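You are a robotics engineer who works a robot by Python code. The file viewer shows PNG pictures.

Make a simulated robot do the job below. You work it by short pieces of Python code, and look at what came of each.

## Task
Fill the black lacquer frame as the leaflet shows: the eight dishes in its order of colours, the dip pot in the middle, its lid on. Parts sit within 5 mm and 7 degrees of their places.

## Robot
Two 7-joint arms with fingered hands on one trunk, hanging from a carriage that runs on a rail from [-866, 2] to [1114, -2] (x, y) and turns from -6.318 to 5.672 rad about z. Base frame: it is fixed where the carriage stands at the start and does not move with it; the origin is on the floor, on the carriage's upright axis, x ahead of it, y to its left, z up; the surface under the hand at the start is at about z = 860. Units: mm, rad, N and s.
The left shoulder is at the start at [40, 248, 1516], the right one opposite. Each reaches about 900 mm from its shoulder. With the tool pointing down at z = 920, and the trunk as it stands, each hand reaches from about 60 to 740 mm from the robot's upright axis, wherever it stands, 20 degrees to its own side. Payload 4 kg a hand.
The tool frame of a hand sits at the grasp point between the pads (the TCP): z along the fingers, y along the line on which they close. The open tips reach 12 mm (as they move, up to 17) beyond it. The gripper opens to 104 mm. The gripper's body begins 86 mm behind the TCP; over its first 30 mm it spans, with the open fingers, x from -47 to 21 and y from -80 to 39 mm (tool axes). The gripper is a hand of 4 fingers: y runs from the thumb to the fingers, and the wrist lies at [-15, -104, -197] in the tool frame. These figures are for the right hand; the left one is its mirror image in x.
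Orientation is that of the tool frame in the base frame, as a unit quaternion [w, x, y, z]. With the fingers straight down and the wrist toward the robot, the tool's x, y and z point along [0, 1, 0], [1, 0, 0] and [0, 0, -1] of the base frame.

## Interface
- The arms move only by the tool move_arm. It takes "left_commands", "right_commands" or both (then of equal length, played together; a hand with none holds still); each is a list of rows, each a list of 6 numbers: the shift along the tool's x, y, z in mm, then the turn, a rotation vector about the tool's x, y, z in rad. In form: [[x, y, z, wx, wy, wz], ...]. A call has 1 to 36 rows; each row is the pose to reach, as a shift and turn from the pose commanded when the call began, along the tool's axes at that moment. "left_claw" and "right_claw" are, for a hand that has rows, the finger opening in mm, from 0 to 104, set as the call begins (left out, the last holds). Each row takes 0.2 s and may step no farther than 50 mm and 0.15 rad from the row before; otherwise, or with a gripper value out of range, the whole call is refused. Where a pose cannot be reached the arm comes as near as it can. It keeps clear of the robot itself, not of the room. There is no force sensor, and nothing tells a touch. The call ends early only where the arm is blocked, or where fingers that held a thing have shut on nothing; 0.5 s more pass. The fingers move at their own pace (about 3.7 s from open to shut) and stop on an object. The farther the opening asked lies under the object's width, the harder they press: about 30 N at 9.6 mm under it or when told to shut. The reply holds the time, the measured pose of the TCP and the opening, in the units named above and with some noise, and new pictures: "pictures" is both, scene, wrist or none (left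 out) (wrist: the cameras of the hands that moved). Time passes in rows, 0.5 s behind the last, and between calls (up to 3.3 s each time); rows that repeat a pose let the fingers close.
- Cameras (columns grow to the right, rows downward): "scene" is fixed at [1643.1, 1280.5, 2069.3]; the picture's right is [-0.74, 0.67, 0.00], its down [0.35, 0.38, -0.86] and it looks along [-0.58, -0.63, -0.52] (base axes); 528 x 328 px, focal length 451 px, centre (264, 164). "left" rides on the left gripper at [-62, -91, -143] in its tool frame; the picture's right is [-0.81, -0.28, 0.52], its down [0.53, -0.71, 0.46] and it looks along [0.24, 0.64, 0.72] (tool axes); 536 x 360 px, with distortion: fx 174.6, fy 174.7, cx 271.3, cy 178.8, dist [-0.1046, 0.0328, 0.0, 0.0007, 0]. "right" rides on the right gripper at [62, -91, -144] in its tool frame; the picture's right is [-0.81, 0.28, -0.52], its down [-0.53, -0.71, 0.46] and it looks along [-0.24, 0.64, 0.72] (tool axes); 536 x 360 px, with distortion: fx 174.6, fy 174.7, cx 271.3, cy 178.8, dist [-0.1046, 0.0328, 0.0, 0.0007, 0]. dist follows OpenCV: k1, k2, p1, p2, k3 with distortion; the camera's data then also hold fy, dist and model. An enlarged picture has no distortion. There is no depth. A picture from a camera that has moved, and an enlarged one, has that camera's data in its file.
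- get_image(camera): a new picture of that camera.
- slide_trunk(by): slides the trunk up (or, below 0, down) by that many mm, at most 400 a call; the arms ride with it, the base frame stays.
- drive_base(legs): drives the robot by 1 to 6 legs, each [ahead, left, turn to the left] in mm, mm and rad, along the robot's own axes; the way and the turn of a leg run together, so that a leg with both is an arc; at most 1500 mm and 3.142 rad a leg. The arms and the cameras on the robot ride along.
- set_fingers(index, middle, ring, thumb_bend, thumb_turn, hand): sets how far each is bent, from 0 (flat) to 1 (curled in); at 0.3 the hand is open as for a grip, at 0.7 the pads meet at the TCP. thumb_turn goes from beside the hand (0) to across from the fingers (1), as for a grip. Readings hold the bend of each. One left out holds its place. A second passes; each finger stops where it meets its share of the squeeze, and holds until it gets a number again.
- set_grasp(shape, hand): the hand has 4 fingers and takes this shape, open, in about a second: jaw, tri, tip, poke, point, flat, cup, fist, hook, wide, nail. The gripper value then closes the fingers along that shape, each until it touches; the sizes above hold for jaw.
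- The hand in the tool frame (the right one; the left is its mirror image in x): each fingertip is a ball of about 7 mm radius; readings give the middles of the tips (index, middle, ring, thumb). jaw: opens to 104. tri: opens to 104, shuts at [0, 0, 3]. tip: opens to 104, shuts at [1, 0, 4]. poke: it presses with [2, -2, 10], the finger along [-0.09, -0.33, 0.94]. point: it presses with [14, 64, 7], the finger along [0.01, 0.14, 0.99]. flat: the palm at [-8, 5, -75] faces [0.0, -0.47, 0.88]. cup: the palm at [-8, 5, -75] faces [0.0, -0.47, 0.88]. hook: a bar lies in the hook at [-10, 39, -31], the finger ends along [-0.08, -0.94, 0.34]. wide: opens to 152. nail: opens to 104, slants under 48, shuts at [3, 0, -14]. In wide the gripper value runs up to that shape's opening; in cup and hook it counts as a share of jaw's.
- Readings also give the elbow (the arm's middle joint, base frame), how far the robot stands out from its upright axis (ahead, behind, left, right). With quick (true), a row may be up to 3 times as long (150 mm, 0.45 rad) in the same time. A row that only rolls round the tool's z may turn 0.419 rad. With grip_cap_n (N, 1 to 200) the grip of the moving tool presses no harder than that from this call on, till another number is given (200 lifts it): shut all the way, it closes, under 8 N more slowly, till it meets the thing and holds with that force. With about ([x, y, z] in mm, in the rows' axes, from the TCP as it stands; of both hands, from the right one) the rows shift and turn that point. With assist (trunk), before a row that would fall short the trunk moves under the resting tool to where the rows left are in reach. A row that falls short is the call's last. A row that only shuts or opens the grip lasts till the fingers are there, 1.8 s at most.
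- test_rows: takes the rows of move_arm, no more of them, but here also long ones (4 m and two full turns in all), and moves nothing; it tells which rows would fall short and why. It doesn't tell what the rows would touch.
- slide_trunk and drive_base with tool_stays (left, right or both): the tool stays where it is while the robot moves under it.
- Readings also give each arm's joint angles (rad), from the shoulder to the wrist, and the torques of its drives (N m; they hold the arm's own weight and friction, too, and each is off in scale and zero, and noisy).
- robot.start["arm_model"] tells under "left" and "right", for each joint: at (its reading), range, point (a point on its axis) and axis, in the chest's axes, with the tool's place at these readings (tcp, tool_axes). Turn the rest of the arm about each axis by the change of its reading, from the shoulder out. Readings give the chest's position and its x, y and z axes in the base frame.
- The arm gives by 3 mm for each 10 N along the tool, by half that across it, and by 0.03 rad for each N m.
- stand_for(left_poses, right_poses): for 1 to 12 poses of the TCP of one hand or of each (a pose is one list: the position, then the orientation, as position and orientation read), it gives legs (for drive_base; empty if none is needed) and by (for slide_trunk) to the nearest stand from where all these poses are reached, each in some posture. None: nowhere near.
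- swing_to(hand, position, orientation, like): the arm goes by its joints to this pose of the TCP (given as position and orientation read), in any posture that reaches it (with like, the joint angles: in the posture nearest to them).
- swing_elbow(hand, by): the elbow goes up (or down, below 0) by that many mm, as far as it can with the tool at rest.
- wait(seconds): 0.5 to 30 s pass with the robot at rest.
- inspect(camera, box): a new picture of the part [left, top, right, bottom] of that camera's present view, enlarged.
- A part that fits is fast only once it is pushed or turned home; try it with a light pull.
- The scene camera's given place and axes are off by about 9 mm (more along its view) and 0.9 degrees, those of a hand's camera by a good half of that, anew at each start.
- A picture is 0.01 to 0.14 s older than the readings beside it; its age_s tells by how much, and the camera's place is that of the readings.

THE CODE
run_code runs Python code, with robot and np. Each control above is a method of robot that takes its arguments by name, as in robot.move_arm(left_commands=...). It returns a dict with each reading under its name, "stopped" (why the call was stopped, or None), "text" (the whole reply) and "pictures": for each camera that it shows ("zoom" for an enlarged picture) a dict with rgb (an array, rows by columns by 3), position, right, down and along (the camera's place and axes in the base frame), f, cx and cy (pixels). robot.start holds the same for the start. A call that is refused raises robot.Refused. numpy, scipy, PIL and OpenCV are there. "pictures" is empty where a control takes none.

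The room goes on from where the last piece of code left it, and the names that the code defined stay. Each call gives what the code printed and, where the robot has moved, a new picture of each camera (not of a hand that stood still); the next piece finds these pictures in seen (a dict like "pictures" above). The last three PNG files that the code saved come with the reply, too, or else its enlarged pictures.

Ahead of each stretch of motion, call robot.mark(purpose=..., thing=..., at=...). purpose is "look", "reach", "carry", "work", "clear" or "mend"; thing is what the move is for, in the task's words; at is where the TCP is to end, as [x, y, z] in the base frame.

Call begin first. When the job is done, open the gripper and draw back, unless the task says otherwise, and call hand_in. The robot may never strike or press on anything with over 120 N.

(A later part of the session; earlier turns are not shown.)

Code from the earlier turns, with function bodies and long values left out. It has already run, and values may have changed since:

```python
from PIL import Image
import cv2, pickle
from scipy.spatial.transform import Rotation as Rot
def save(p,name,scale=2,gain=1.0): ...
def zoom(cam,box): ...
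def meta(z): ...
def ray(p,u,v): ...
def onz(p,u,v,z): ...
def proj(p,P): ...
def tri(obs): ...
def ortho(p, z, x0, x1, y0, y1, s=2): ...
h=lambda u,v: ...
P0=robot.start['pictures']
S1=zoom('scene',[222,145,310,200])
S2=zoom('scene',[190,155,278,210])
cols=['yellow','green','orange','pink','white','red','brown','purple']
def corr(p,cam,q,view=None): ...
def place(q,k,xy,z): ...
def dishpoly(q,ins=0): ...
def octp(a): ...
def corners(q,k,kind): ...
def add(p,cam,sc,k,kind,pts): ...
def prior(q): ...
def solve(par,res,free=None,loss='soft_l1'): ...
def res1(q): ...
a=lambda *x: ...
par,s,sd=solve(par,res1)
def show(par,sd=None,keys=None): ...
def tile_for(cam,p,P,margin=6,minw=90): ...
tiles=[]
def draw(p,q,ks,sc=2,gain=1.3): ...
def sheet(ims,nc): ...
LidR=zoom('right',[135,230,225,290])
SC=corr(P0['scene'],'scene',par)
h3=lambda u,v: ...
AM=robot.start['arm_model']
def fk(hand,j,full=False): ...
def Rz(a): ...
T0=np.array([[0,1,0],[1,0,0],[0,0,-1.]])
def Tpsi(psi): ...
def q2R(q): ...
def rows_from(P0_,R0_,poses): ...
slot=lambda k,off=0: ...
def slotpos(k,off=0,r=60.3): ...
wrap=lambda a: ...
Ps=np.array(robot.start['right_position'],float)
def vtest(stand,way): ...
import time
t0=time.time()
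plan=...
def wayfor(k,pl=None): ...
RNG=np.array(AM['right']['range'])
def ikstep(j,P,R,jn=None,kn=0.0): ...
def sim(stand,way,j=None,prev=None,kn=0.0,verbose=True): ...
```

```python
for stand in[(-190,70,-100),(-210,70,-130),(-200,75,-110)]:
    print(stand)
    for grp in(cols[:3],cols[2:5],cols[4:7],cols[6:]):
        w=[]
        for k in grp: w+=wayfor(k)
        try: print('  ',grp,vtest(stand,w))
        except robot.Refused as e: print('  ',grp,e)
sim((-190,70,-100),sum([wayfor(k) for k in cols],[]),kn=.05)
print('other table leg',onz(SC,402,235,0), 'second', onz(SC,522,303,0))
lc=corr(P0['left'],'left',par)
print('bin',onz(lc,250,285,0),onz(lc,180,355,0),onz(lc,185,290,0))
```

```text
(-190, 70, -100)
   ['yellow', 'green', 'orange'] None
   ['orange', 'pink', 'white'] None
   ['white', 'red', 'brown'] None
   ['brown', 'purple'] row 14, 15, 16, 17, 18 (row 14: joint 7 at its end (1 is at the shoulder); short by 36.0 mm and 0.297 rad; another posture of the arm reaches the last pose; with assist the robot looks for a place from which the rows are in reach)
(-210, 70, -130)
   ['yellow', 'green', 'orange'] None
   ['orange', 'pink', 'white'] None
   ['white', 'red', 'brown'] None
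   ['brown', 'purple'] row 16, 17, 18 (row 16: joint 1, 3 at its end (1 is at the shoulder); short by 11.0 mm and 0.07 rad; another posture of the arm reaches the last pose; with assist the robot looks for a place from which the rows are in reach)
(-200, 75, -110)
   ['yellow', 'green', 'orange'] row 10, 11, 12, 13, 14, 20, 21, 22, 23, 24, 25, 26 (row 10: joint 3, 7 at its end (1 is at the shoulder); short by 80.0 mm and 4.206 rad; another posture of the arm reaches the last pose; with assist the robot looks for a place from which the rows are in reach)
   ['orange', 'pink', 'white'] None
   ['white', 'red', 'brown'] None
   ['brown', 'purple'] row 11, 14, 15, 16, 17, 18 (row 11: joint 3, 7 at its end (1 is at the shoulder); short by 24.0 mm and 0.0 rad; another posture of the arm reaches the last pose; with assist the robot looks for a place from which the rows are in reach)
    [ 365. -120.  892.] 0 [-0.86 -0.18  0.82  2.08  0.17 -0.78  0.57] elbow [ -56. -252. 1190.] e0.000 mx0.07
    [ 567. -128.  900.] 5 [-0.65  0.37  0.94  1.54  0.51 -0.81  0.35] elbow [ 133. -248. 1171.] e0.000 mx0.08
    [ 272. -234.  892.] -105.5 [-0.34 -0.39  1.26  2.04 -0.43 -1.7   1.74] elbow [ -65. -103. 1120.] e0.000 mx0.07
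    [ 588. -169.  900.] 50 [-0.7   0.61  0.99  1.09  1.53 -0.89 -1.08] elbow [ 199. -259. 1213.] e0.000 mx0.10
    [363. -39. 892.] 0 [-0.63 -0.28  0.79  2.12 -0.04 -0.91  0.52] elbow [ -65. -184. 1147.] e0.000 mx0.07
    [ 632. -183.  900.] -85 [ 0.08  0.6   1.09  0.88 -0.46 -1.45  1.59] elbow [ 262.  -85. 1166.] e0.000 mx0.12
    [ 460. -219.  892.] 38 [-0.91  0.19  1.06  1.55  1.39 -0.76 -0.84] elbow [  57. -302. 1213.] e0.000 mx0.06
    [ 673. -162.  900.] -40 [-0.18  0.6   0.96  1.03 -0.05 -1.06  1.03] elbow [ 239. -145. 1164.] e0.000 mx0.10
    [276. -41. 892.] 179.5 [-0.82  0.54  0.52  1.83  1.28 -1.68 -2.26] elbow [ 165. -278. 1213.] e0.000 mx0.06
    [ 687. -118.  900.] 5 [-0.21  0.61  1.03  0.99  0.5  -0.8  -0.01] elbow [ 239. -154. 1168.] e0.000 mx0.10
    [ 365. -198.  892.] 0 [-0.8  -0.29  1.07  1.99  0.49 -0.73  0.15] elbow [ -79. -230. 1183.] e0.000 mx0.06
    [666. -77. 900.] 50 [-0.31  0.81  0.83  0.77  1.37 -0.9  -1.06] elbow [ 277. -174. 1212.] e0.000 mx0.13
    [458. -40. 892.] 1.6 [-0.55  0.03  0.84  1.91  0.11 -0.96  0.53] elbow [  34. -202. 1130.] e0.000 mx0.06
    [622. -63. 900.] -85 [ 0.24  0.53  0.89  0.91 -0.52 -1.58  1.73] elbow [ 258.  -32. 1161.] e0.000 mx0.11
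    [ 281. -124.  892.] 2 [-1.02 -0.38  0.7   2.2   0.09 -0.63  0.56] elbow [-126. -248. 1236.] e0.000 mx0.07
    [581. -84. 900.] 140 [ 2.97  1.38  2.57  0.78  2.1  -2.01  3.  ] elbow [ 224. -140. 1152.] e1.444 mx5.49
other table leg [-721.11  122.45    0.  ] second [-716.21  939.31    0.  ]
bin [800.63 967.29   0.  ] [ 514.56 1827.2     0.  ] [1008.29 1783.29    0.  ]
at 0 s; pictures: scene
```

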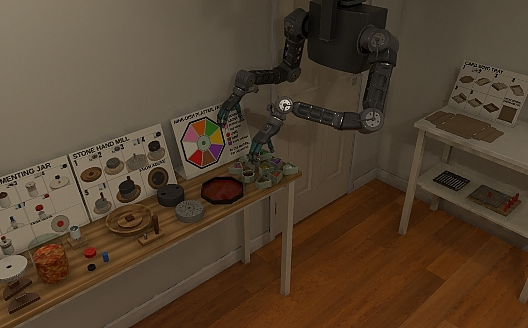

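```python
plan['purple']=(-178,-40)
for stand in[(-190,70,-100),(-180,63,-110),(-200,65,-130)]:
    print(stand)
    for grp in(cols[:3],cols[2:5],cols[4:7],cols[6:]):
        w=[]
        for k in grp: w+=wayfor(k)
        try: print('  ',grp,vtest(stand,w))
        except robot.Refused as e: print('  ',grp,e)
    print('   white alt',vtest(stand,wayfor('pink')+wayfor('white',(-180.5,5))))
sim((-180,63,-110),sum([wayfor(k) for k in cols],[]),kn=.05)
```

```text
(-190, 70, -100)
   ['yellow', 'green', 'orange'] None
   ['orange', 'pink', 'white'] None
   ['white', 'red', 'brown'] None
   ['brown', 'purple'] row 9, 10 (row 9: joint 7 at its end (1 is at the shoulder); short by 11.0 mm and 0.593 rad; another posture of the arm reaches the last pose; with assist the robot looks for a place from which the rows are in reach)
   white alt row 9, 10 (row 9: joint 7 at its end (1 is at the shoulder); short by 10.0 mm and 0.611 rad; another posture of the arm reaches the last pose; with assist the robot looks for a place from which the rows are in reach)
(-180, 63, -110)
   ['yellow', 'green', 'orange'] None
   ['orange', 'pink', 'white'] None
   ['white', 'red', 'brown'] None
   ['brown', 'purple'] None
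   white alt None
(-200, 65, -130)
   ['yellow', 'green', 'orange'] None
   ['orange', 'pink', 'white'] None
   ['white', 'red', 'brown'] None
   ['brown', 'purple'] None
   white alt None
    [ 365. -120.  892.] 0 [-0.81 -0.13  0.73  2.14  0.1  -0.86  0.56] elbow [ -59. -262. 1166.] e0.000 mx0.07
    [ 567. -128.  900.] 5 [-0.52  0.39  0.84  1.6   0.43 -0.89  0.35] elbow [ 131. -257. 1144.] e0.000 mx0.08
    [ 272. -234.  892.] -105.5 [-0.32 -0.39  1.12  2.09 -0.51 -1.73  1.73] elbow [ -67. -108. 1107.] e0.000 mx0.06
    [ 588. -169.  900.] 50 [-0.62  0.66  0.87  1.19  1.44 -0.89 -0.96] elbow [ 196. -287. 1198.] e0.000 mx0.09
    [363. -39. 892.] 0 [-0.62 -0.21  0.64  2.15 -0.11 -0.97  0.56] elbow [ -59. -203. 1130.] e0.000 mx0.07
    [ 632. -183.  900.] -85 [ 0.21  0.54  0.94  0.95 -0.52 -1.5   1.59] elbow [ 260.  -97. 1150.] e0.000 mx0.11
    [ 460. -219.  892.] 38 [-0.88  0.26  0.97  1.64  1.28 -0.77 -0.72] elbow [  53. -328. 1198.] e0.000 mx0.06
    [ 673. -162.  900.] -40 [-0.05  0.58  0.8   1.1  -0.11 -1.13  1.03] elbow [ 239. -160. 1147.] e0.000 mx0.09
    [276. -41. 892.] 179.5 [-0.7   0.65  0.38  1.86  1.29 -1.69 -2.18] elbow [ 178. -296. 1196.] e0.000 mx0.06
    [ 687. -118.  900.] 5 [-0.09  0.6   0.87  1.07  0.42 -0.85  0.05] elbow [ 237. -172. 1150.] e0.000 mx0.10
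    [ 365. -198.  892.] 0 [-0.78 -0.23  0.96  2.07  0.4  -0.79  0.19] elbow [ -82. -245. 1166.] e0.000 mx0.06
    [666. -77. 900.] 50 [-0.19  0.81  0.64  0.88  1.29 -0.9  -0.94] elbow [ 273. -203. 1195.] e0.000 mx0.11
    [458. -40. 892.] 1.6 [-0.51  0.09  0.69  1.94  0.04 -1.02  0.58] elbow [  42. -220. 1114.] e0.000 mx0.06
    [622. -63. 900.] -85 [ 0.36  0.46  0.73  0.93 -0.56 -1.62  1.74] elbow [ 260.  -45. 1151.] e0.000 mx0.11
    [ 281. -124.  892.] -178 [ 0.65 -0.21  1.82  1.85 -1.03 -1.95  2.32] elbow [ 110.  110. 1144.] e0.000 mx0.07
    [581. -84. 900.] -40 [-0.03  0.22  0.86  1.52 -0.36 -1.29  1.  ] elbow [ 148. -111. 1095.] e0.000 mx0.08
at 0 s; pictures: scene
```

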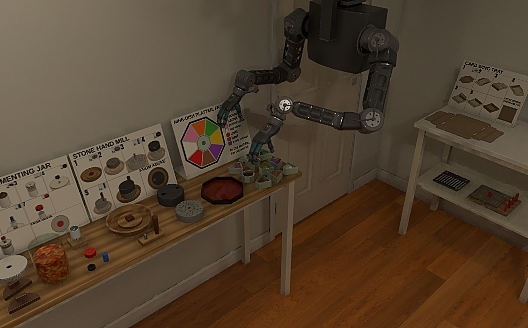

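```python
from scipy.ndimage import map_coordinates, gaussian_filter
par.update({'lid.x':364.3,'lid.y':-272,'lid.a':0.,'lH':8.,'la':29.})
par['t']=3;par['pt']=3
def kind_of(n): 
    b=n.split('@')[0]; return 'dish' if b in cols else b
def pose_of(q,n):
    z=q[n+'.z'] if n+'.z' in q else q['zt']+(q['ff'] if '@f' in n else 0)
    R=Rz(q[n+'.a'])
    if n+'.rx' in q: R=R@cv2.Rodrigues(np.radians([q[n+'.rx'],q[n+'.ry'],0]))[0]
    return np.array([q[n+'.x'],q[n+'.y'],z]),R
def shape_of(q,n):
    k=kind_of(n)
    if k=='dish': return dishpoly(q),dishpoly(q,q['t']),0,q['H']
    if k=='pot': return octp(q['pa']),octp(q['pa']-q['pt']),0,q['pH']
    if k=='frame': return octp(q['fo']),octp(q['fi']),0,q['fH']
    if k=='lid': return octp(q['la']),octp(q['la']-3),q['lH']-3,q['lH']
def verts(q,n):
    o,i,z0,z1=shape_of(q,n);t,R=pose_of(q,n);c=lambda a,z:np.c_[a,np.full(len(a),z)]
    return np.vstack([c(o,z1),c(i,z1),c(o,z0)])@R.T+t
def occl(q,n,C,P):
    o,i,z0,z1=shape_of(q,n);t,R=pose_of(q,n);c=R.T@(C-t);d=(P-t)@R-c
    e=np.roll(o,-1,0)-o;N=np.c_[-e[:,1],e[:,0]];N/=np.linalg.norm(N,axis=1)[:,None]
    off=np.r_[(N*o).sum(1)+.3,z1+.0,-z0];N=np.vstack([np.c_[N,np.zeros(len(N))],[0,0,1],[0,0,-1]])
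    den=d@N.T;num=off-N@c
    with np.errstate(all='ignore'): tt=num/den
    t0=np.where(den<0,tt,-9).max(1);t1=np.where(den>0,tt,9).min(1)
    return (t0<t1)&(t0<1-1.5/np.linalg.norm(d,axis=1))
def feat(t):
    if '_f' not in t:
        a=t['rgb'].astype(np.float32);g=gaussian_filter(a,(0.8,0.8,0))
        t['_f']=(g[...,1]*1.0+g[...,2]*.6-g[...,0]*.8);t['_g']=g
    return t['_f']
def samples(q,v):
    t,n=v['p'],v['n'];p=corr(t,v['cam'],q,v['view']);V=verts(q,n);m=len(V)//3;C=p['position'];k=kind_of(n)
    ctr=V[:m].mean(0);up=pose_of(q,n)[1][:,2];I=[];sg=[];NN=[]
    for e in range(m):
        f=(e+1)%m;nr=np.cross(up,V[f]-V[e]);nr/=np.linalg.norm(nr);dv=C-(V[e]+V[f])/2;fr=nr@dv/np.linalg.norm(dv)
        ns=int(np.clip(np.linalg.norm(V[f]-V[e])/3,5,18))
        use=[]
        if k=='frame':
            if fr<-.03: use.append((0,-1))
            if fr>.03: use.append((2*m,-1));use.append((m,2))
        elif k=='lid': use.append((0,1) if fr<0 else (2*m,1))
        else:
            use.append((m,-1))
            if fr<-.01 or fr>.12: use.append((0,1))
            if fr>.12 and '@' not in n: use.append((2*m,1))
        for b,s_ in use:
            for u in np.linspace(.12,.88,ns): I.append((b+e,b+f,u));sg.append(s_);NN.append(nr)
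    I=np.array(I);a,b,u=I[:,0].astype(int),I[:,1].astype(int),I[:,2:];sg=np.array(sg);NN=np.array(NN)
    P=V[a]*(1-u)+V[b]*u;uv=proj(p,P);tg=proj(p,P+(V[b]-V[a])*.01)-uv;tg/=np.linalg.norm(tg,axis=1)[:,None]+1e-12
    nn=np.c_[-tg[:,1],tg[:,0]];o=((proj(p,P+NN*.5)-uv)*nn).sum(1)*2;nn*=np.sign(o)[:,None];ppm=np.abs(o)
    Hh,W=t['rgb'].shape[:2];ok=(uv[:,0]>4)&(uv[:,0]<W-5)&(uv[:,1]>4)&(uv[:,1]<Hh-5)
    for o_ in v['others']:
        if o_!=n: ok&=~occl(q,o_,C,P)
    for A,B,r in v.get('caps',[]):
        for s_ in np.linspace(0,1,8):
            X=A+(B-A)*s_-C;d=P-C;Ld=np.linalg.norm(d,axis=1);tt=(d@X)/Ld
            ok&=~((X@X-tt**2<r*r)&(tt<Ld+r*.5))
    return dict(a=a[ok],b=b[ok],u=u[ok],uv=uv[ok],nn=nn[ok],tg=tg[ok],sg=sg[ok],ppm=ppm[ok])
def grad(v,S,pts):
    # pts (N,K,2): response of an edge of the expected polarity
    t=v['p'];F=feat(t);nn=S['nn'][:,None];tg=S['tg'][:,None];g=0;gr=0
    mc=lambda F,x:map_coordinates(F,[x[...,1],x[...,0]],order=1,mode='nearest')
    for w in(-2,0,2): g=g+mc(F,pts-nn*.8+tg*w)-mc(F,pts+nn*.8+tg*w)
    g=g*S['sg'][:,None]/3
    if kind_of(v['n'])=='frame':
        Rr=t['_g'][...,0]
        for w in(-2,0,2): gr=gr+mc(Rr,pts-nn*.8+tg*w)-mc(Rr,pts+nn*.8+tg*w)
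        g=gr*np.sign(S['sg'])[:,None]/3
    return g
def match(q,v,coarse=0,w=1.0):
    S=samples(q,v);v['m']=None
    if len(S['a'])<8: return
    sh=np.zeros(2);pm=np.median(S['ppm'])
    if coarse:
        gx=np.arange(-coarse*pm,coarse*pm+.1,max(1,pm*.35));G=np.stack(np.meshgrid(gx,gx),-1).reshape(-1,2)
        sc=np.clip(grad(v,S,S['uv'][:,None]+G[None]),-6,10).mean(0);sh=G[sc.argmax()];v['shift']=sh/pm
    ds=np.linspace(-1,1,41)[None]*np.maximum(S['ppm']*w,1.5)[:,None]
    pts=(S['uv']+sh)[:,None]+ds[...,None]*S['nn'][:,None];g=grad(v,S,pts);i=g.argmax(1);r=np.arange(len(i))
    ok=(i>1)&(i<39)&(g[r,i]>3.0)
    wt=np.clip(g-.7*g[r,i][:,None],0,None)+1e-9
    S['obs']=(pts*wt[...,None]).sum(1)/wt.sum(1)[:,None]
    v['frac']=ok.mean()
    if ok.sum()>=8: v['m']={k:x[ok] for k,x in S.items()}
def eres(q,v):
    m=v['m'];p=corr(v['p'],v['cam'],q,v['view']);V=verts(q,v['n'])
    uv=proj(p,V[m['a']]*(1-m['u'])+V[m['b']]*m['u'])
    return ((uv-m['obs'])*m['nn']).sum(1)/np.hypot(.35,.2*m['ppm'])
def fit(q,views,free,extra=lambda q:[],its=6):
    # Gauss-Newton, robust; only the views that depend on a parameter are recomputed
    views=[v for v in views if v.get('m') is not None];q=dict(q)
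    for it in range(its):
        r0=[eres(q,v) for v in views];e0=np.array(extra(q),float);off=np.cumsum([0]+[len(r) for r in r0])
        if it%3==0:
            J=np.zeros((off[-1]+len(e0),len(free)))
            for c,k in enumerate(free):
                q2=dict(q);q2[k]+=1e-3;pre=k.rsplit('.',1)[0] if '.' in k else None
                for n,v in enumerate(views):
                    if pre is None or pre in(v['n'],v['cam'],v['view']): J[off[n]:off[n+1],c]=(eres(q2,v)-r0[n])/1e-3
                if len(e0): J[off[-1]:,c]=(np.array(extra(q2))-e0)/1e-3
        r=np.concatenate(r0);w=np.r_[0.25/(1+(r/1.2)**2),np.ones(len(e0))];r=np.r_[r,e0]
        A=J.T@(J*w[:,None])+1e-4*np.eye(len(free));d=-np.linalg.solve(A,J.T@(w*r))
        for k,x in zip(free,d): q[k]+=float(x)
    return q,dict(zip(free,np.sqrt(np.diag(np.linalg.inv(A)))))
def vdraw(q,v,sc=1,gain=1.3):
    p=corr(v['p'],v['cam'],q,v['view']);a=draw(p,q,[],sc,gain);V=verts(q,v['n']);m=len(V)//3
    for b in(0,m):
        uv=(proj(p,V[b:b+m])+.5)*sc-.5
        if np.abs(uv).max()<8000: cv2.polylines(a,[np.round(uv*16).astype(np.int32)],True,(0,255,255),1,cv2.LINE_AA,4)
    if v.get('m') is not None:
        for o,e in zip(v['m']['obs'],eres(q,v)): cv2.circle(a,tuple(int(x) for x in np.round((o+.5)*sc-.5)),2,(255,255,0) if abs(e)<2 else (255,0,0),-1)
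    return a
state={k:k for k in cols+['pot','frame','lid']}
VS=[dict(p=t,cam=c,view=v,n=k,others=list(state.values())) for t,c,v,k in tiles]
VS.append(dict(p=LidR,cam='right',view='right0',n='lid',others=list(state.values())))
for k in ['yellow','orange','pink','white','brown','purple','pot','green']: VS.append(dict(p=S1,cam='scene',view=None,n=k,others=list(state.values())))
VS.append(dict(p=S2,cam='scene',view=None,n='frame',others=list(state.values())))
free=[k for k in par if k not in('ff','lH')]
t0=time.time()
for w in(1.2,0.8):
    for v in VS: match(par,v,0,w)
    par,sd=fit(par,VS,free,prior)
print(time.time()-t0);show(par,sd)
print([(v['n'],round(float(np.median(np.abs(eres(par,v)))),2),round(v['frac'],2)) for v in VS if v['m']])
Image.fromarray(sheet([vdraw(par,v) for v in VS if v['cam']=='right'][:9],3)).save('a.png')
```

```text
0.46742868423461914
zt 865.19±3.39 | L 72.28±0.34 | S 24.16±0.15 | D 58.13±0.27 | H 33.15±0.16 | t 2.84±0.03 | pa 29.47±0.14 | pH 33.13±0.18 | pt 2.85±0.06 | fo 96.77±0.44 | fi 90.24±0.41 | fH 23.43±0.18 | ff 7.69 | yellow.x 363.51±2.83 | yellow.y -115.86±2.82 | yellow.a 179.70±0.27 | green.x 268.85±3.06 | green.y -229.36±3.06 | green.a 74.46±0.27 | orange.x 360.72±2.80 | orange.y -35.45±2.77 | orange.a -0.78±0.26 | pink.x 457.01±2.85 | pink.y -215.75±2.91 | pink.a 37.70±0.26 | white.x 274.44±2.92 | white.y -37.09±2.86 | white.a 179.72±0.42 | red.x 362.81±2.90 | red.y -193.90±2.92 | red.a -0.31±0.27 | brown.x 455.60±2.72 | brown.y -36.16±2.72 | brown.a 181.24±0.24 | purple.x 278.74±2.95 | purple.y -119.46±2.91 | purple.a 1.91±0.27 | pot.x 466.58±2.76 | pot.y -122.45±2.78 | pot.a -5.00±0.34 | frame.x 624.40±2.80 | frame.y -119.54±2.80 | frame.a 4.65±0.24 | scene.0 -0.52±6.85 | scene.1 3.25±3.08 | scene.2 5.95±8.60 | scene.3 -0.26±0.03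 | scene.4 0.17±0.18 | scene.5 -0.05±0.11 | right.0 9.56±2.89 | right.1 1.41±3.09 | right.2 -3.11±2.82 | right.3 -0.35±0.12 | right.4 0.48±0.10 | right.5 -0.52±0.16 | left.0 -4.14±2.71 | left.1 6.36±2.72 | left.2 6.42±2.71 | left.3 0.06±0.12 | left.4 -0.02±0.13 | left.5 0.26±0.17 | lid.x 361.35±2.98 | lid.y -267.95±3.05 | lid.a -0.27±0.64 | lH 8.00 | la 28.90±0.15
[('yellow', 0.32, np.float64(0.9)), ('green', 0.24, np.float64(0.92)), ('orange', 0.27, np.float64(1.0)), ('pink', 0.4, np.float64(0.99)), ('red', 0.21, np.float64(1.0)), ('brown', 0.47, np.float64(0.89)), ('purple', 0.28, np.float64(1.0)), ('pot', 0.5, np.float64(1.0)), ('frame', 0.3, np.float64(0.72)), ('orange', 0.12, np.float64(1.0)), ('brown', 0.33, np.float64(1.0)), ('pot', 0.28, np.float64(1.0)), ('frame', 0.32, np.float64(0.86)), ('lid', 0.27, np.float64(1.0)), ('yellow', 0.39, np.float64(0.99)), ('orange', 0.41, np.float64(1.0)), ('pink', 0.31, np.float64(1.0)), ('white', 0.35, np.float64(0.93)), ('brown', 0.36, np.float64(1.0)), ('purple', 0.43, np.float64(0.98)), ('pot', 0.5, np.float64(1.0)), ('green', 0.57, np.float64(0.95)), ('frame', 0.21, np.float64(1.0))]
at 0 s; pictures: a.png
```

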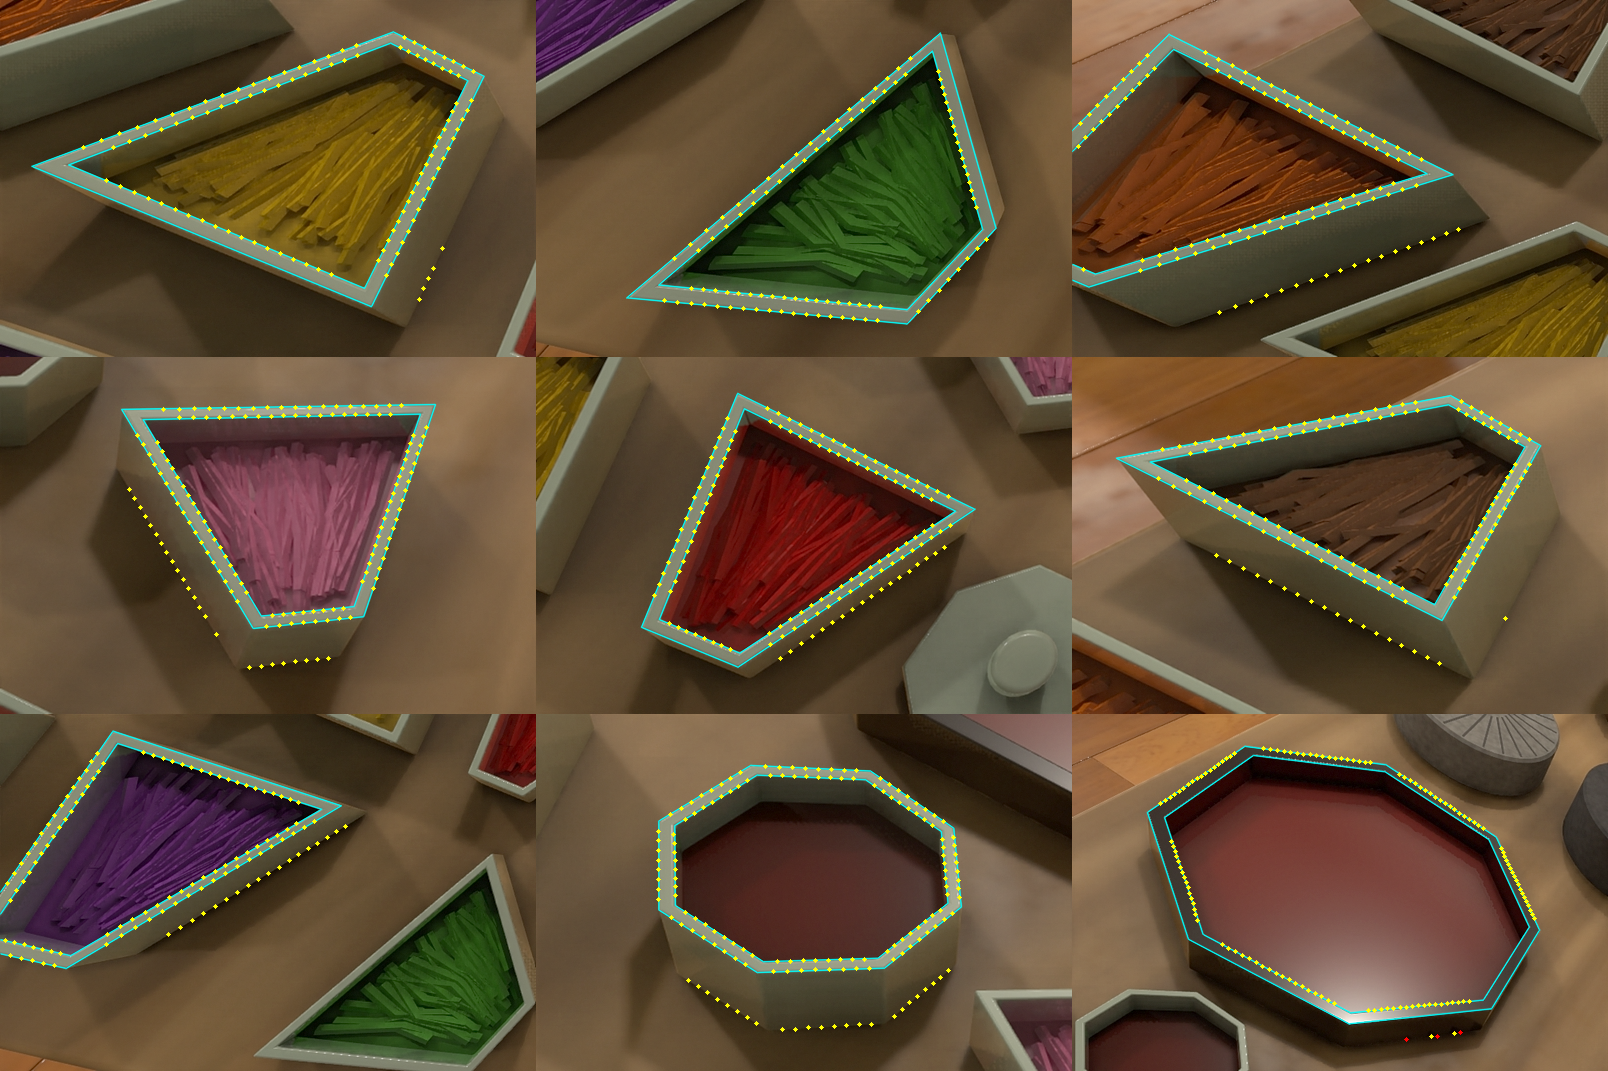

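```python
from scipy.spatial.transform import Slerp
CMD=dict(P=np.array([411.6,-307.3,1079.6]),R=T0.copy());LAST=robot.start;LOG=[]
def psi_of(R): return np.degrees(np.arctan2(R[1,1],R[0,1]))
def rep(r):
    global LAST;LAST=r;LOG.append(r)
    R=q2R(r['right_orientation'])
    print('t',r['clock'],'stopped',r['stopped'],'P',r['right_position'],'cmd',CMD['P'],'psi %.1f'%psi_of(R),'rot err',np.degrees(Rot.from_matrix(R@CMD['R'].T).as_rotvec()),'gap',r['right_finger_gap'])
    print('   j',r['right_joint angles'],'elbow',r['right_elbow'],'chest',r['chest position'],r['robot x, y, heading'],'\n   tips',r['right_fingertips'],'tq',r['right_joint torques'])
def send(poses,claw=None,test=True,**kw):
    rows=rows_from(CMD['P'],CMD['R'],poses)
    if test:
        t=robot.test_rows(right_commands=rows)
        if t.get('right hand would fall short'): raise RuntimeError(t['text'])
    if claw is not None: kw['right_claw']=claw
    r=robot.move_arm(right_commands=rows,**kw)
    CMD['P'],CMD['R']=np.array(poses[-1][0],float),poses[-1][1]
    rep(r)
    if r['stopped']: print(r['text']);raise RuntimeError('stopped')
    return r
def path(pts,R1=None,turn=None,span=(0,1),rad=35,v=42,w=.135,acc=14,v0=0,v1=0,slow=None):
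    # rounded polyline from the commanded pose; turn = signed degrees about the vertical
    pts=[CMD['P']]+[np.array(p,float) for p in pts];R0=CMD['R'];R1=R0 if R1 is None else R1
    D=[pts[0]]
    for i in range(1,len(pts)-1):
        a,b,c=pts[i-1:i+2];la,lc=np.linalg.norm(a-b),np.linalg.norm(c-b)
        A=b+(a-b)*min(rad/la,.5);C=b+(c-b)*min(rad/lc,.5)
        D+=[(1-u)**2*A+2*u*(1-u)*b+u*u*C for u in np.linspace(0,1,15)]
    D=np.array(D+[pts[-1]]);s=np.r_[0,np.cumsum(np.linalg.norm(np.diff(D,axis=0),axis=1)+1e-9)]
    u=np.linspace(0,1,801);X=np.stack([np.interp(u*s[-1],s,D[:,i]) for i in range(3)],1)
    if turn is None: turn=wrap(psi_of(R1)-psi_of(R0))
    rest=Rot.from_matrix((Rz(turn)@R0).T@R1).as_rotvec()
    f=np.clip((u-span[0])/(span[1]-span[0]),0,1)
    if span!=(0,1):
        f=gaussian_filter(f,20,mode='nearest');f=(f-f[0])/(f[-1]-f[0])
    ang=(abs(np.radians(turn))+np.linalg.norm(rest))*np.diff(f)
    dm=np.maximum(np.linalg.norm(np.diff(X,axis=0),axis=1),ang*v/w)+1e-9;m=np.r_[0,np.cumsum(dm)];mm=(m[1:]+m[:-1])/2
    vel=np.minimum(v,np.minimum(np.sqrt(v0**2+2*acc*mm),np.sqrt(v1**2+2*acc*(m[-1]-mm))))
    if slow: vel=np.minimum(vel,np.sqrt(slow[1]**2+2*acc*np.maximum(0,m[-1]-mm-slow[0])))
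    T=np.r_[0,np.cumsum(dm/vel)];n=max(1,int(np.ceil(T[-1])));out=[]
    for t in np.linspace(0,T[-1],n+1)[1:]:
        ui=np.interp(t,T,u);fi=np.interp(ui,u,f)
        out.append((np.array([np.interp(ui,u,X[:,i]) for i in range(3)]),Rz(turn*fi)@R0@Rot.from_rotvec(rest*fi).as_matrix()))
    return out
robot.mark(purpose='reach',thing='yellow dish (egg yolk)',at=[364,-116,893])
rep(robot.set_grasp(shape='tip',hand='right'))
r=send(path([(375,-130,1075)]),claw=72)
```

```text
t 0.9 stopped None P [411.7, -307.4, 1079.2] cmd [ 411.6 -307.3 1079.6] psi 0.0 rot err [0. 0. 0.] gap 103.2
   j [-0.363, 0.358, 0.072, 2.187, 0.271, -1.171, 0.162] elbow [-39.4, -362.8, 1222.6] chest [-0.4, -0.1, 1516.4] [1.1, 1.2, -0.0] 
   tips [[0.9, 58.5, 3.0], [-9.0, -4.4, -41.9], [-25.7, -6.8, -49.4], [0.2, -58.9, 1.8]] tq [3.4, 2.5, 3.49, 6.51, -0.16, 0.51, 0.06]
t 3.0 stopped None P [374.4, -129.4, 1075.7] cmd [ 375. -130. 1075.] psi 0.0 rot err [0. 0. 0.] gap 73.3
   j [-0.333, 0.209, -0.422, 2.239, -0.248, -1.274, 0.483] elbow [-36.8, -301.9, 1207.7] chest [-0.4, -0.1, 1516.8] [1.1, 1.2, -0.0] 
   tips [[0.1, 43.5, 3.7], [-9.3, -4.7, -46.7], [-24.6, -7.4, -54.8], [-0.3, -44.1, 3.0]] tq [2.33, -0.89, 0.82, 7.03, -0.27, 0.52, 0.05]
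at 3 s; pictures: scene, right
```

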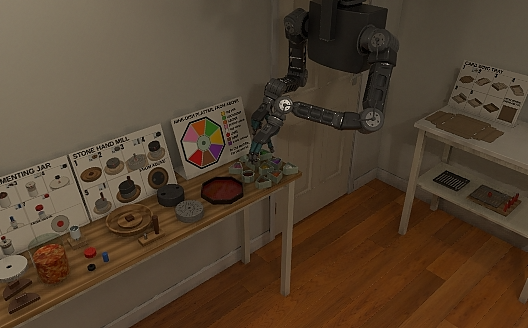

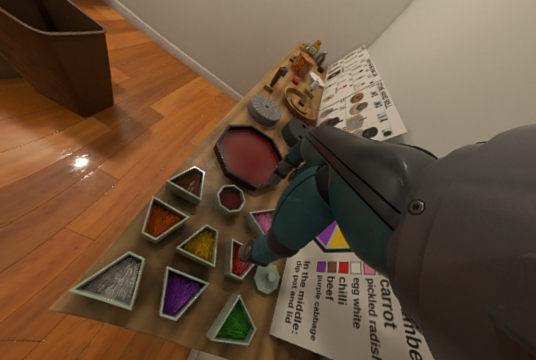

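```python
VIEWS={}
def finger_caps(r):
    P=np.array(r['right_position']);R=q2R(r['right_orientation']);ft=np.array(r['right_fingertips']);W=lambda x:P+R@np.array(x,float)
    i,t=ft[0],ft[3]
    return [(W(i),W(i+[2,6,-25]),11),(W(i+[2,6,-25]),W([5,max(40,i[1]+8),-60]),14),(W(t),W(t+[0,-8,-28]),13),(W(t+[0,-8,-28]),W([-3,-50,-85]),19),(W([-3,-50,-85]),W([0,30,-75]),24),(W([-3,-50,-85]),W([-15,-80,-140]),34),(W(ft[1]),W(ft[1]+[0,35,8]),13),(W(ft[2]),W(ft[2]+[0,35,8]),13)]
def prior2(q):
    r=prior(q)
    for v in VIEWS: r+=[q[f'{v}.{i}']/(VIEWS[v]['sp'] if i<3 else VIEWS[v]['sa']) for i in range(6)]
    return r
def newview(name,pic,r,sp=.8,sa=.2):
    VIEWS[name]=dict(pic=pic,r=r,sp=sp,sa=sa,cmd=(CMD['P'].copy(),CMD['R'].copy()))
    for i in range(6): par[f'{name}.{i}']=0.
newview('right0',P0['right'],robot.start)
vk=lambda n:[f'{n}.{i}' for i in range(6)]
def tiles_of(name,names,others,cam='right',pic=None,caps=None):
    pic=pic or VIEWS[name]['pic'];pc=corr(pic,cam,par,name);out=[]
    if caps is None: caps=finger_caps(VIEWS[name]['r'])
    for n in names:
        V=verts(par,n);q_=V-pc['position']
        if (q_@pc['along']/np.linalg.norm(q_,axis=1)).min()<.25: continue
        try: t=tile_for(cam,pc,V)
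        except robot.Refused: t=None
        if t is None: continue
        v=dict(p=t,cam=cam,view=name,n=n,others=list(others),caps=caps)
        if len(samples(par,v)['a'])>=(12 if n=='frame' else 30): out.append(v)
    return out
def capture(name,names=None,others=None,coarse=4):
    global par
    pic=robot.get_image(camera='right')['pictures']['right'];newview(name,pic,LAST)
    new=tiles_of(name,names or list(state.values()),others or state.values())
    for c,w in((coarse,1.0),(0,1.0),(0,.8)):
        for v in new: match(par,v,c,w)
        par,_=fit(par,new,vk(name),prior2)
    print(name,np.array([par[k] for k in vk(name)]),[(v['n'],round(float(np.median(np.abs(eres(par,v)))),2),round(float(v['frac']),2)) for v in new if v['m']])
    return new
def globalfit(skip=('ff','lH'),pr=True):
    global par,sd
    used={v['n'] for v in VS if v.get('m')}|{v['view'] for v in VS if v.get('m')}|{'scene','right','left'}
    free=[k for k in par if k not in skip and ('.' not in k or k.rsplit('.',1)[0] in used)]
    for w in(1.0,0.8):
        par,sd=fit(par,VS,free,prior2)
        for v in VS: match(par,v,0,w)
    par,sd=fit(par,VS,free,prior2)
    if pr:
        show(par,sd,[k for k in par if '.' not in k or k.startswith(('frame','right.'))])
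        for n in list(VIEWS)[-8:]: print('  ',n,np.array([par[k] for k in vk(n)]))
def vsheet(vs,fn='a.png',nc=3): Image.fromarray(sheet([vdraw(par,v) for v in vs],nc)).save(fn)
new=capture('v1');VS+=new;globalfit();vsheet(new[:9])
for n in VIEWS:
    r=VIEWS[n]['r'];p=VIEWS[n]['pic'];R=q2R(r['right_orientation']);print(n,R.T@(p['position']-r['right_position']),np.round(R.T@p['along'],4).tolist())
save(zoom('scene',[165,90,265,180]),'b.png',2,1.5)
```

```text
v1 [-0.82  0.15 -0.23 -0.1   0.13 -0.06] [('yellow', 0.42, 1.0), ('green', 0.26, 1.0), ('orange', 0.3, 1.0), ('pink', 0.63, 1.0), ('white', 1.09, 0.93), ('red', 0.35, 1.0), ('brown', 0.86, 1.0), ('purple', 0.23, 1.0), ('pot', 0.31, 0.99), ('frame', 0.22, 0.89)]
zt 865.26±3.21 | L 72.22±0.28 | S 24.14±0.12 | D 58.10±0.22 | H 33.23±0.14 | t 2.81±0.02 | pa 29.42±0.11 | pH 33.27±0.15 | pt 2.81±0.05 | fo 96.81±0.37 | fi 90.19±0.35 | fH 23.40±0.16 | ff 7.69 | frame.x 624.38±2.81 | frame.y -120.00±2.82 | frame.a 4.62±0.21 | right.0 8.82±2.83 | right.1 1.29±2.95 | right.2 -3.23±2.78 | right.3 -0.40±0.17 | right.4 0.57±0.16 | right.5 -0.53±0.19 | lH 8.00 | la 28.91±0.13
   right0 [ 0.52 -0.25 -0.13  0.   -0.01 -0.03]
   v1 [-0.17  0.3  -0.   -0.07  0.1  -0.05]
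right0 [  64.   -91.  -141.1] [-0.2446, 0.644, 0.7248]
v1 [  62.5  -89.2 -140.7] [-0.2441, 0.6446, 0.7245]
at 3 s; pictures: a.png, b.png
```

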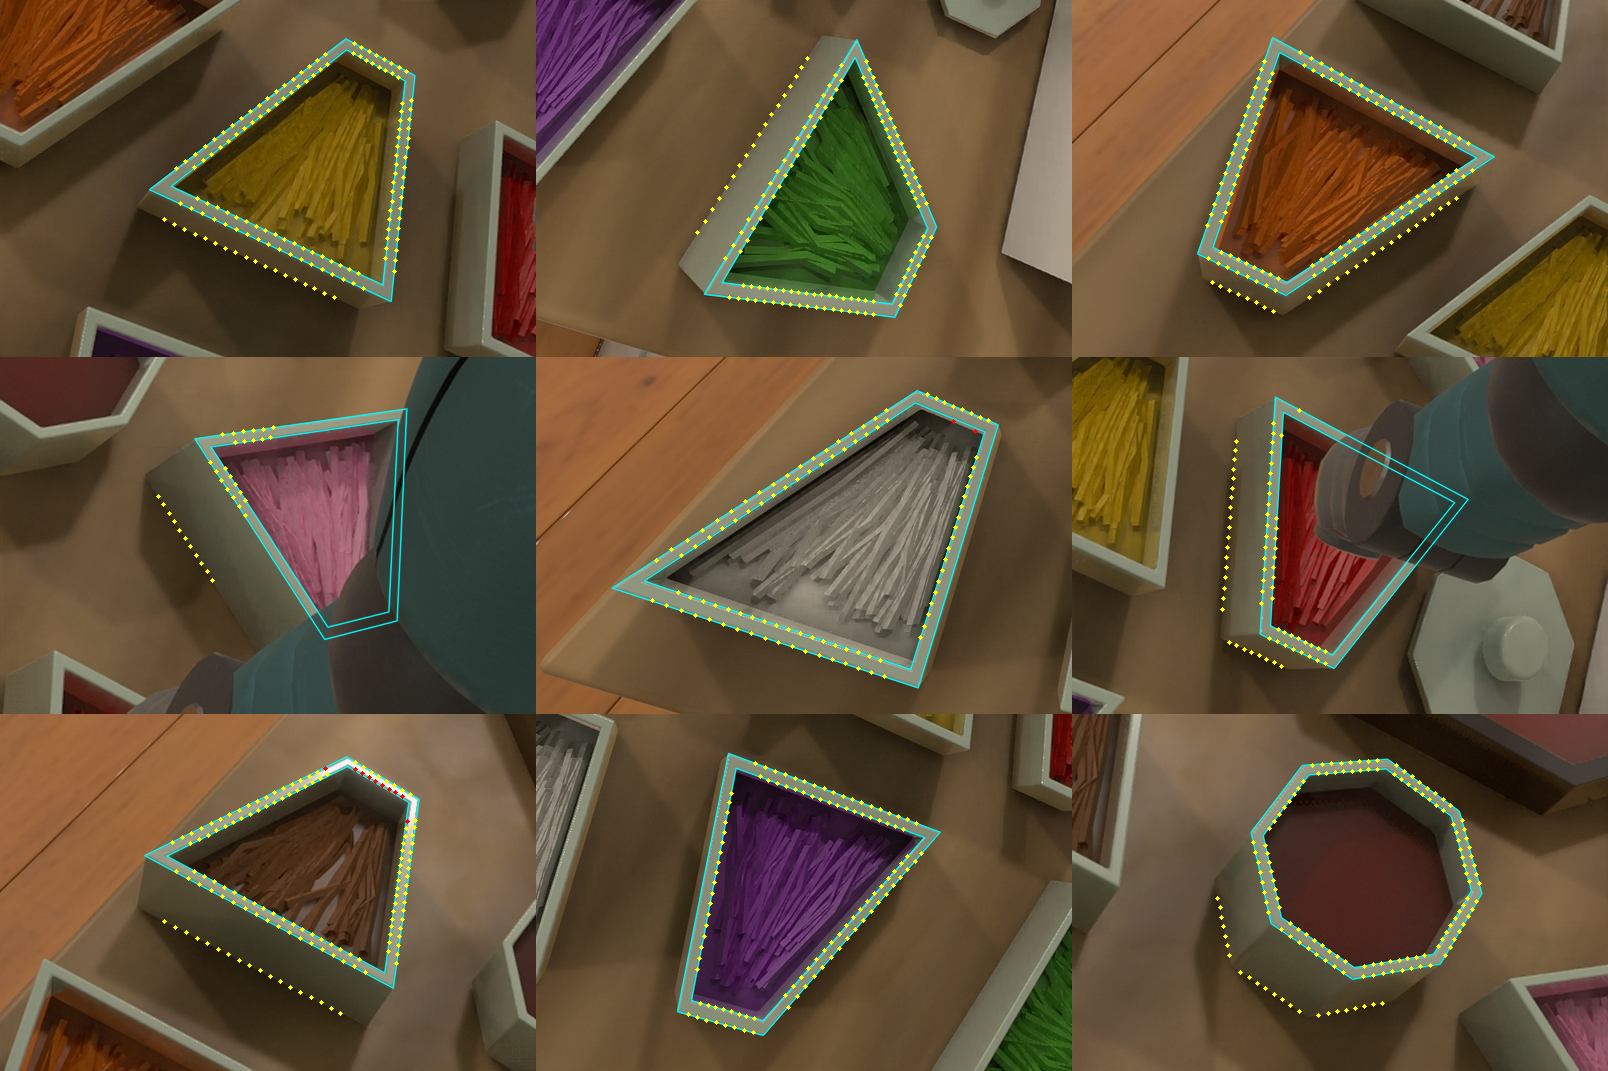

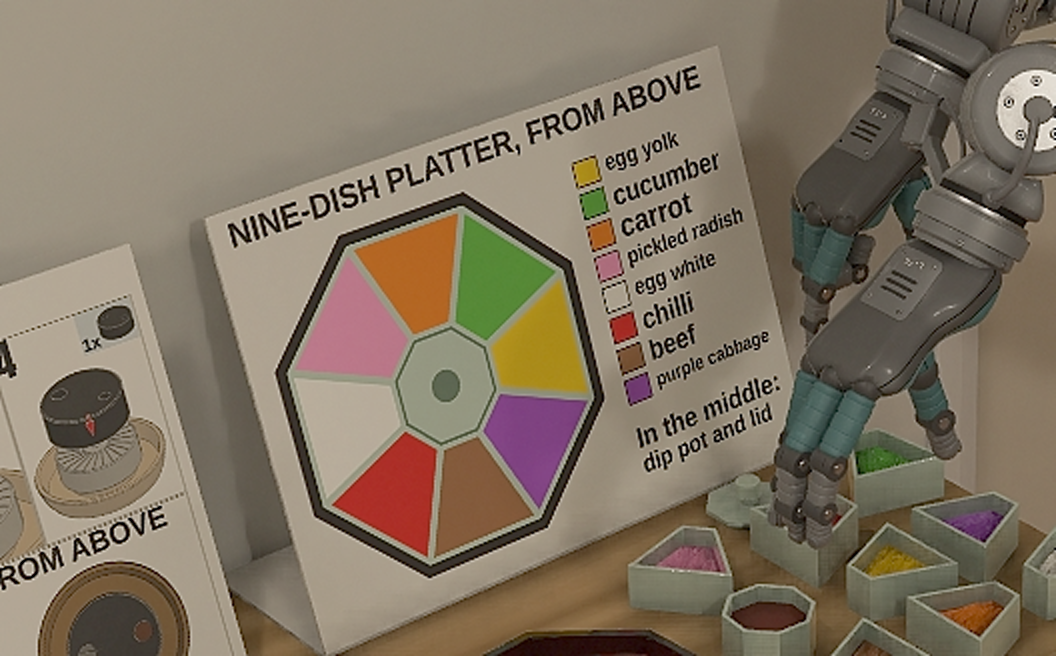

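```python
def tipdraw(name,cam='right',mg=22,sc=1,hand='right',idx=(0,3)):
    r=VIEWS[name]['r'];R=q2R(r[hand+'_orientation']);ims=[];ts=[]
    vw=name if cam=='right' else None
    pc=corr(VIEWS[name]['pic'] if cam=='right' else P0[cam],cam,par,vw)
    for i in idx:
        X=np.array(r[hand+'_position'])+R@np.array(r[hand+'_fingertips'][i]);u,v=proj(pc,X)
        t=zoom(cam,[int(u-mg*1.5),int(v-mg),int(u+mg*1.5),int(v+mg)]);p=corr(t,cam,par,vw);a=draw(p,par,[],sc,1.7);ts.append(t)
        d=X-p['position'];d/=np.linalg.norm(d);e1=np.cross(d,[0,0,1]);e1/=np.linalg.norm(e1);e2=np.cross(d,e1)
        for an in np.linspace(0,6.28,40):
            o=(proj(p,X+7*(e1*np.cos(an)+e2*np.sin(an)))+.5)*sc-.5;cv2.circle(a,tuple(int(round(x)) for x in o),1,(0,255,0),-1)
        ims.append(a)
    return ims,ts
ims,tt1=tipdraw('v1');ims2,tt2=tipdraw('v1','scene',12);ims3,tt3=tipdraw('v1','scene',12,hand='left')
Image.fromarray(sheet(ims+ims2+ims3,2)).save('a.png')
```

```text
at 3 s; pictures: a.png
```

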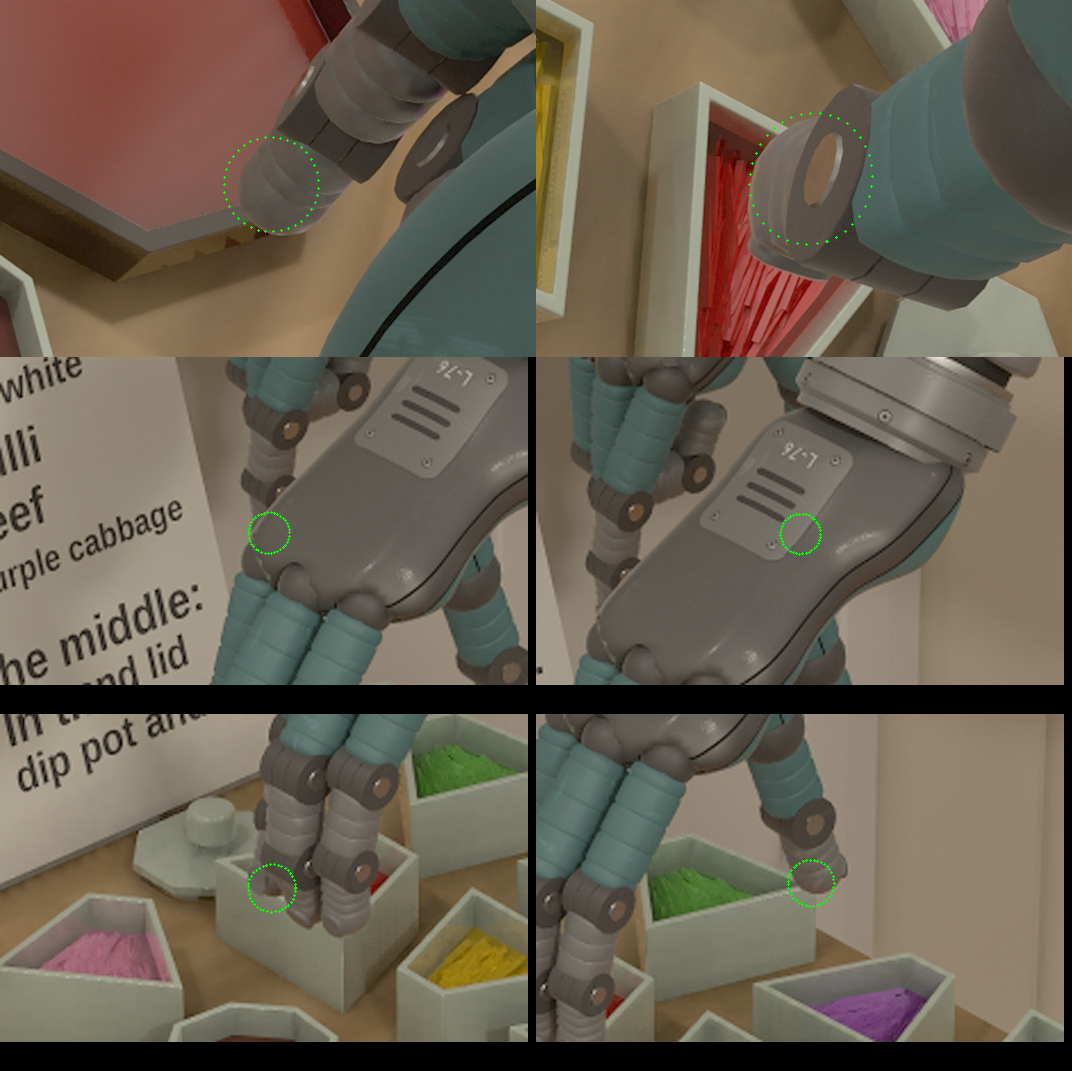

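```python
TL=tt3[1];TLX=np.array(LAST['left_position'])+q2R(LAST['left_orientation'])@np.array(LAST['left_fingertips'][3])
r=robot.drive_base(legs=[[-192,0,0],[0,0,float(np.radians(64))]],tool_stays='right');rep(r);print(r['text'])
```

```text
t 16.4 stopped None P [374.9, -129.8, 1074.5] cmd [ 375. -130. 1075.] psi -0.0 rot err [ 0.16 -0.16  0.  ] gap 73.3
   j [-0.929, -0.017, 0.826, 2.285, 0.26, -0.997, 0.628] elbow [-45.7, -301.9, 1304.1] chest [-190.5, -0.1, 1515.4] [-188.8, -0.1, 1.119] 
   tips [[0.1, 43.5, 3.7], [-9.3, -4.7, -46.7], [-24.6, -7.4, -54.8], [-0.3, -44.1, 3.0]] tq [-6.23, 1.68, 5.78, 5.48, -0.31, 0.5, 0.08]
clock: 16.4
left_position: [-25.6, 562.1, 1130.8]
left_orientation: [0.0, 0.224, 0.974, 0.0]
left_finger_gap: 103.6
left_shape: jaw
left_bend: [0.3, 0.3, 0.3, 0.3, 0.97]
left_fingertips: [[-6.2, 58.6, 2.8], [11.0, 59.2, 3.9], [28.1, 60.2, 0.0], [0.2, -58.3, 1.6]]
left_joint angles: [0.531, 0.365, -0.759, 1.705, 0.182, -1.37, 0.773]
left_joint torques: [15.64, 0.35, 5.13, 6.01, -0.51, 0.59, 0.17]
left_elbow: [-405.3, 341.9, 1256.8]
right_position: [374.9, -129.8, 1074.5]
right_orientation: [0.0, 0.707, 0.707, 0.002]
right_finger_gap: 73.3
right_shape: tip
right_bend: [0.42, 0.93, 0.95, 0.41, 1.0]
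right_fingertips: [[0.1, 43.5, 3.7], [-9.3, -4.7, -46.7], [-24.6, -7.4, -54.8], [-0.3, -44.1, 3.0]]
right_joint angles: [-0.929, -0.017, 0.826, 2.285, 0.26, -0.997, 0.628]
right_joint torques: [-6.23, 1.68, 5.78, 5.48, -0.31, 0.5, 0.08]
right_elbow: [-45.7, -301.9, 1304.1]
trunk travel left (down, up): [-718.0, 45.0]
robot x, y, heading: [-188.8, -0.1, 1.119]
stands out: [653.0, 286.0, 422.0, 619.0]
chest position: [-190.5, -0.1, 1515.4]
chest axes: [[0.4374, 0.8992, -0.0001], [-0.8992, 0.4374, 0.0], [0.0, 0.0001, 1.0]]
at 16 s; pictures: scene, left
```

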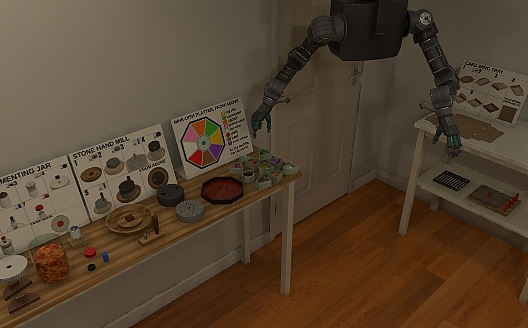

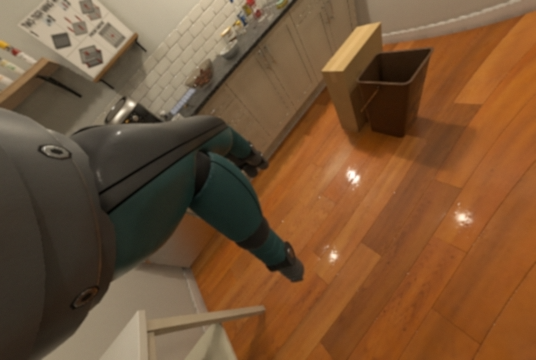

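```python
VS+=capture('v2')
r=robot.slide_trunk(by=-120);CMD['P']=CMD['P']+[0,0,-120];rep(r)
new=capture('v3');VS+=new;globalfit();vsheet(new[:9])
ims,tt1=tipdraw('v3',sc=1);ims2,tt2=tipdraw('v3','scene',12,sc=1)
Image.fromarray(sheet(ims+ims2,2)).resize((1608,1071),Image.BICUBIC).save('b.png')
for n in VIEWS:
    r=VIEWS[n]['r'];p=VIEWS[n]['pic'];R=q2R(r['right_orientation']);print(n,R.T@(p['position']-r['right_position']),np.round(R.T@p['along'],4).tolist())
```

```text
v2 [-1.36 -0.95  0.53 -0.04 -0.08 -0.06] [('yellow', 0.21, 1.0), ('green', 0.21, 1.0), ('orange', 0.23, 1.0), ('pink', 0.25, 1.0), ('white', 0.51, 0.92), ('red', 0.27, 1.0), ('brown', 0.65, 1.0), ('purple', 0.18, 1.0), ('pot', 0.14, 0.99), ('frame', 0.19, 0.93)]
t 18.5 stopped None P [375.6, -128.8, 955.0] cmd [ 375. -130.  955.] psi -0.0 rot err [ 0.16 -0.16  0.  ] gap 73.3
   j [-0.929, -0.016, 0.826, 2.286, 0.258, -0.997, 0.63] elbow [-41.2, -305.5, 1186.3] chest [-191.9, 0.7, 1396.4] [-188.8, -0.1, 1.119] 
   tips [[0.1, 43.5, 3.7], [-9.3, -4.7, -46.7], [-24.6, -7.4, -54.8], [-0.3, -44.1, 3.0]] tq [-5.38, 1.75, 5.41, 5.38, -0.42, 0.51, 0.07]
v3 [-0.62 -0.81  0.28 -0.16 -0.01 -0.04] [('yellow', 0.32, 1.0), ('green', 0.18, 1.0), ('orange', 0.37, 1.0), ('white', 0.53, 1.0), ('brown', 0.7, 1.0), ('purple', 0.12, 1.0), ('pot', 0.31, 0.99), ('frame', 0.35, 0.91)]
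zt 865.81±3.05 | L 72.07±0.24 | S 24.06±0.10 | D 58.01±0.19 | H 33.27±0.12 | t 2.77±0.02 | pa 29.36±0.10 | pH 33.30±0.13 | pt 2.78±0.04 | fo 96.71±0.31 | fi 90.17±0.30 | fH 23.37±0.13 | ff 7.69 | frame.x 624.39±2.80 | frame.y -120.04±2.81 | frame.a 4.69±0.19 | right.0 8.73±2.80 | right.1 0.59±2.88 | right.2 -2.86±2.75 | right.3 -0.43±0.13 | right.4 0.53±0.13 | right.5 -0.61±0.16 | lH 8.00 | la 28.89±0.11
   right0 [ 0.88 -0.06 -0.33  0.05  0.02 -0.01]
   v1 [ 0.31  0.83 -0.17 -0.02  0.12 -0.03]
   v2 [-0.87 -0.43  0.37  0.01 -0.06 -0.04]
   v3 [ 0.03 -0.32  0.01 -0.11  0.   -0.01]
right0 [  64.   -91.  -141.1] [-0.2446, 0.644, 0.7248]
v1 [  62.5  -89.2 -140.7] [-0.2441, 0.6446, 0.7245]
v2 [  62.7   -90.3  -142.18] [-0.2455, 0.6447, 0.7239]
v3 [  62.3   -90.6  -142.08] [-0.2438, 0.6462, 0.7232]
at 18 s; pictures: scene, right, left, a.png, b.png
```

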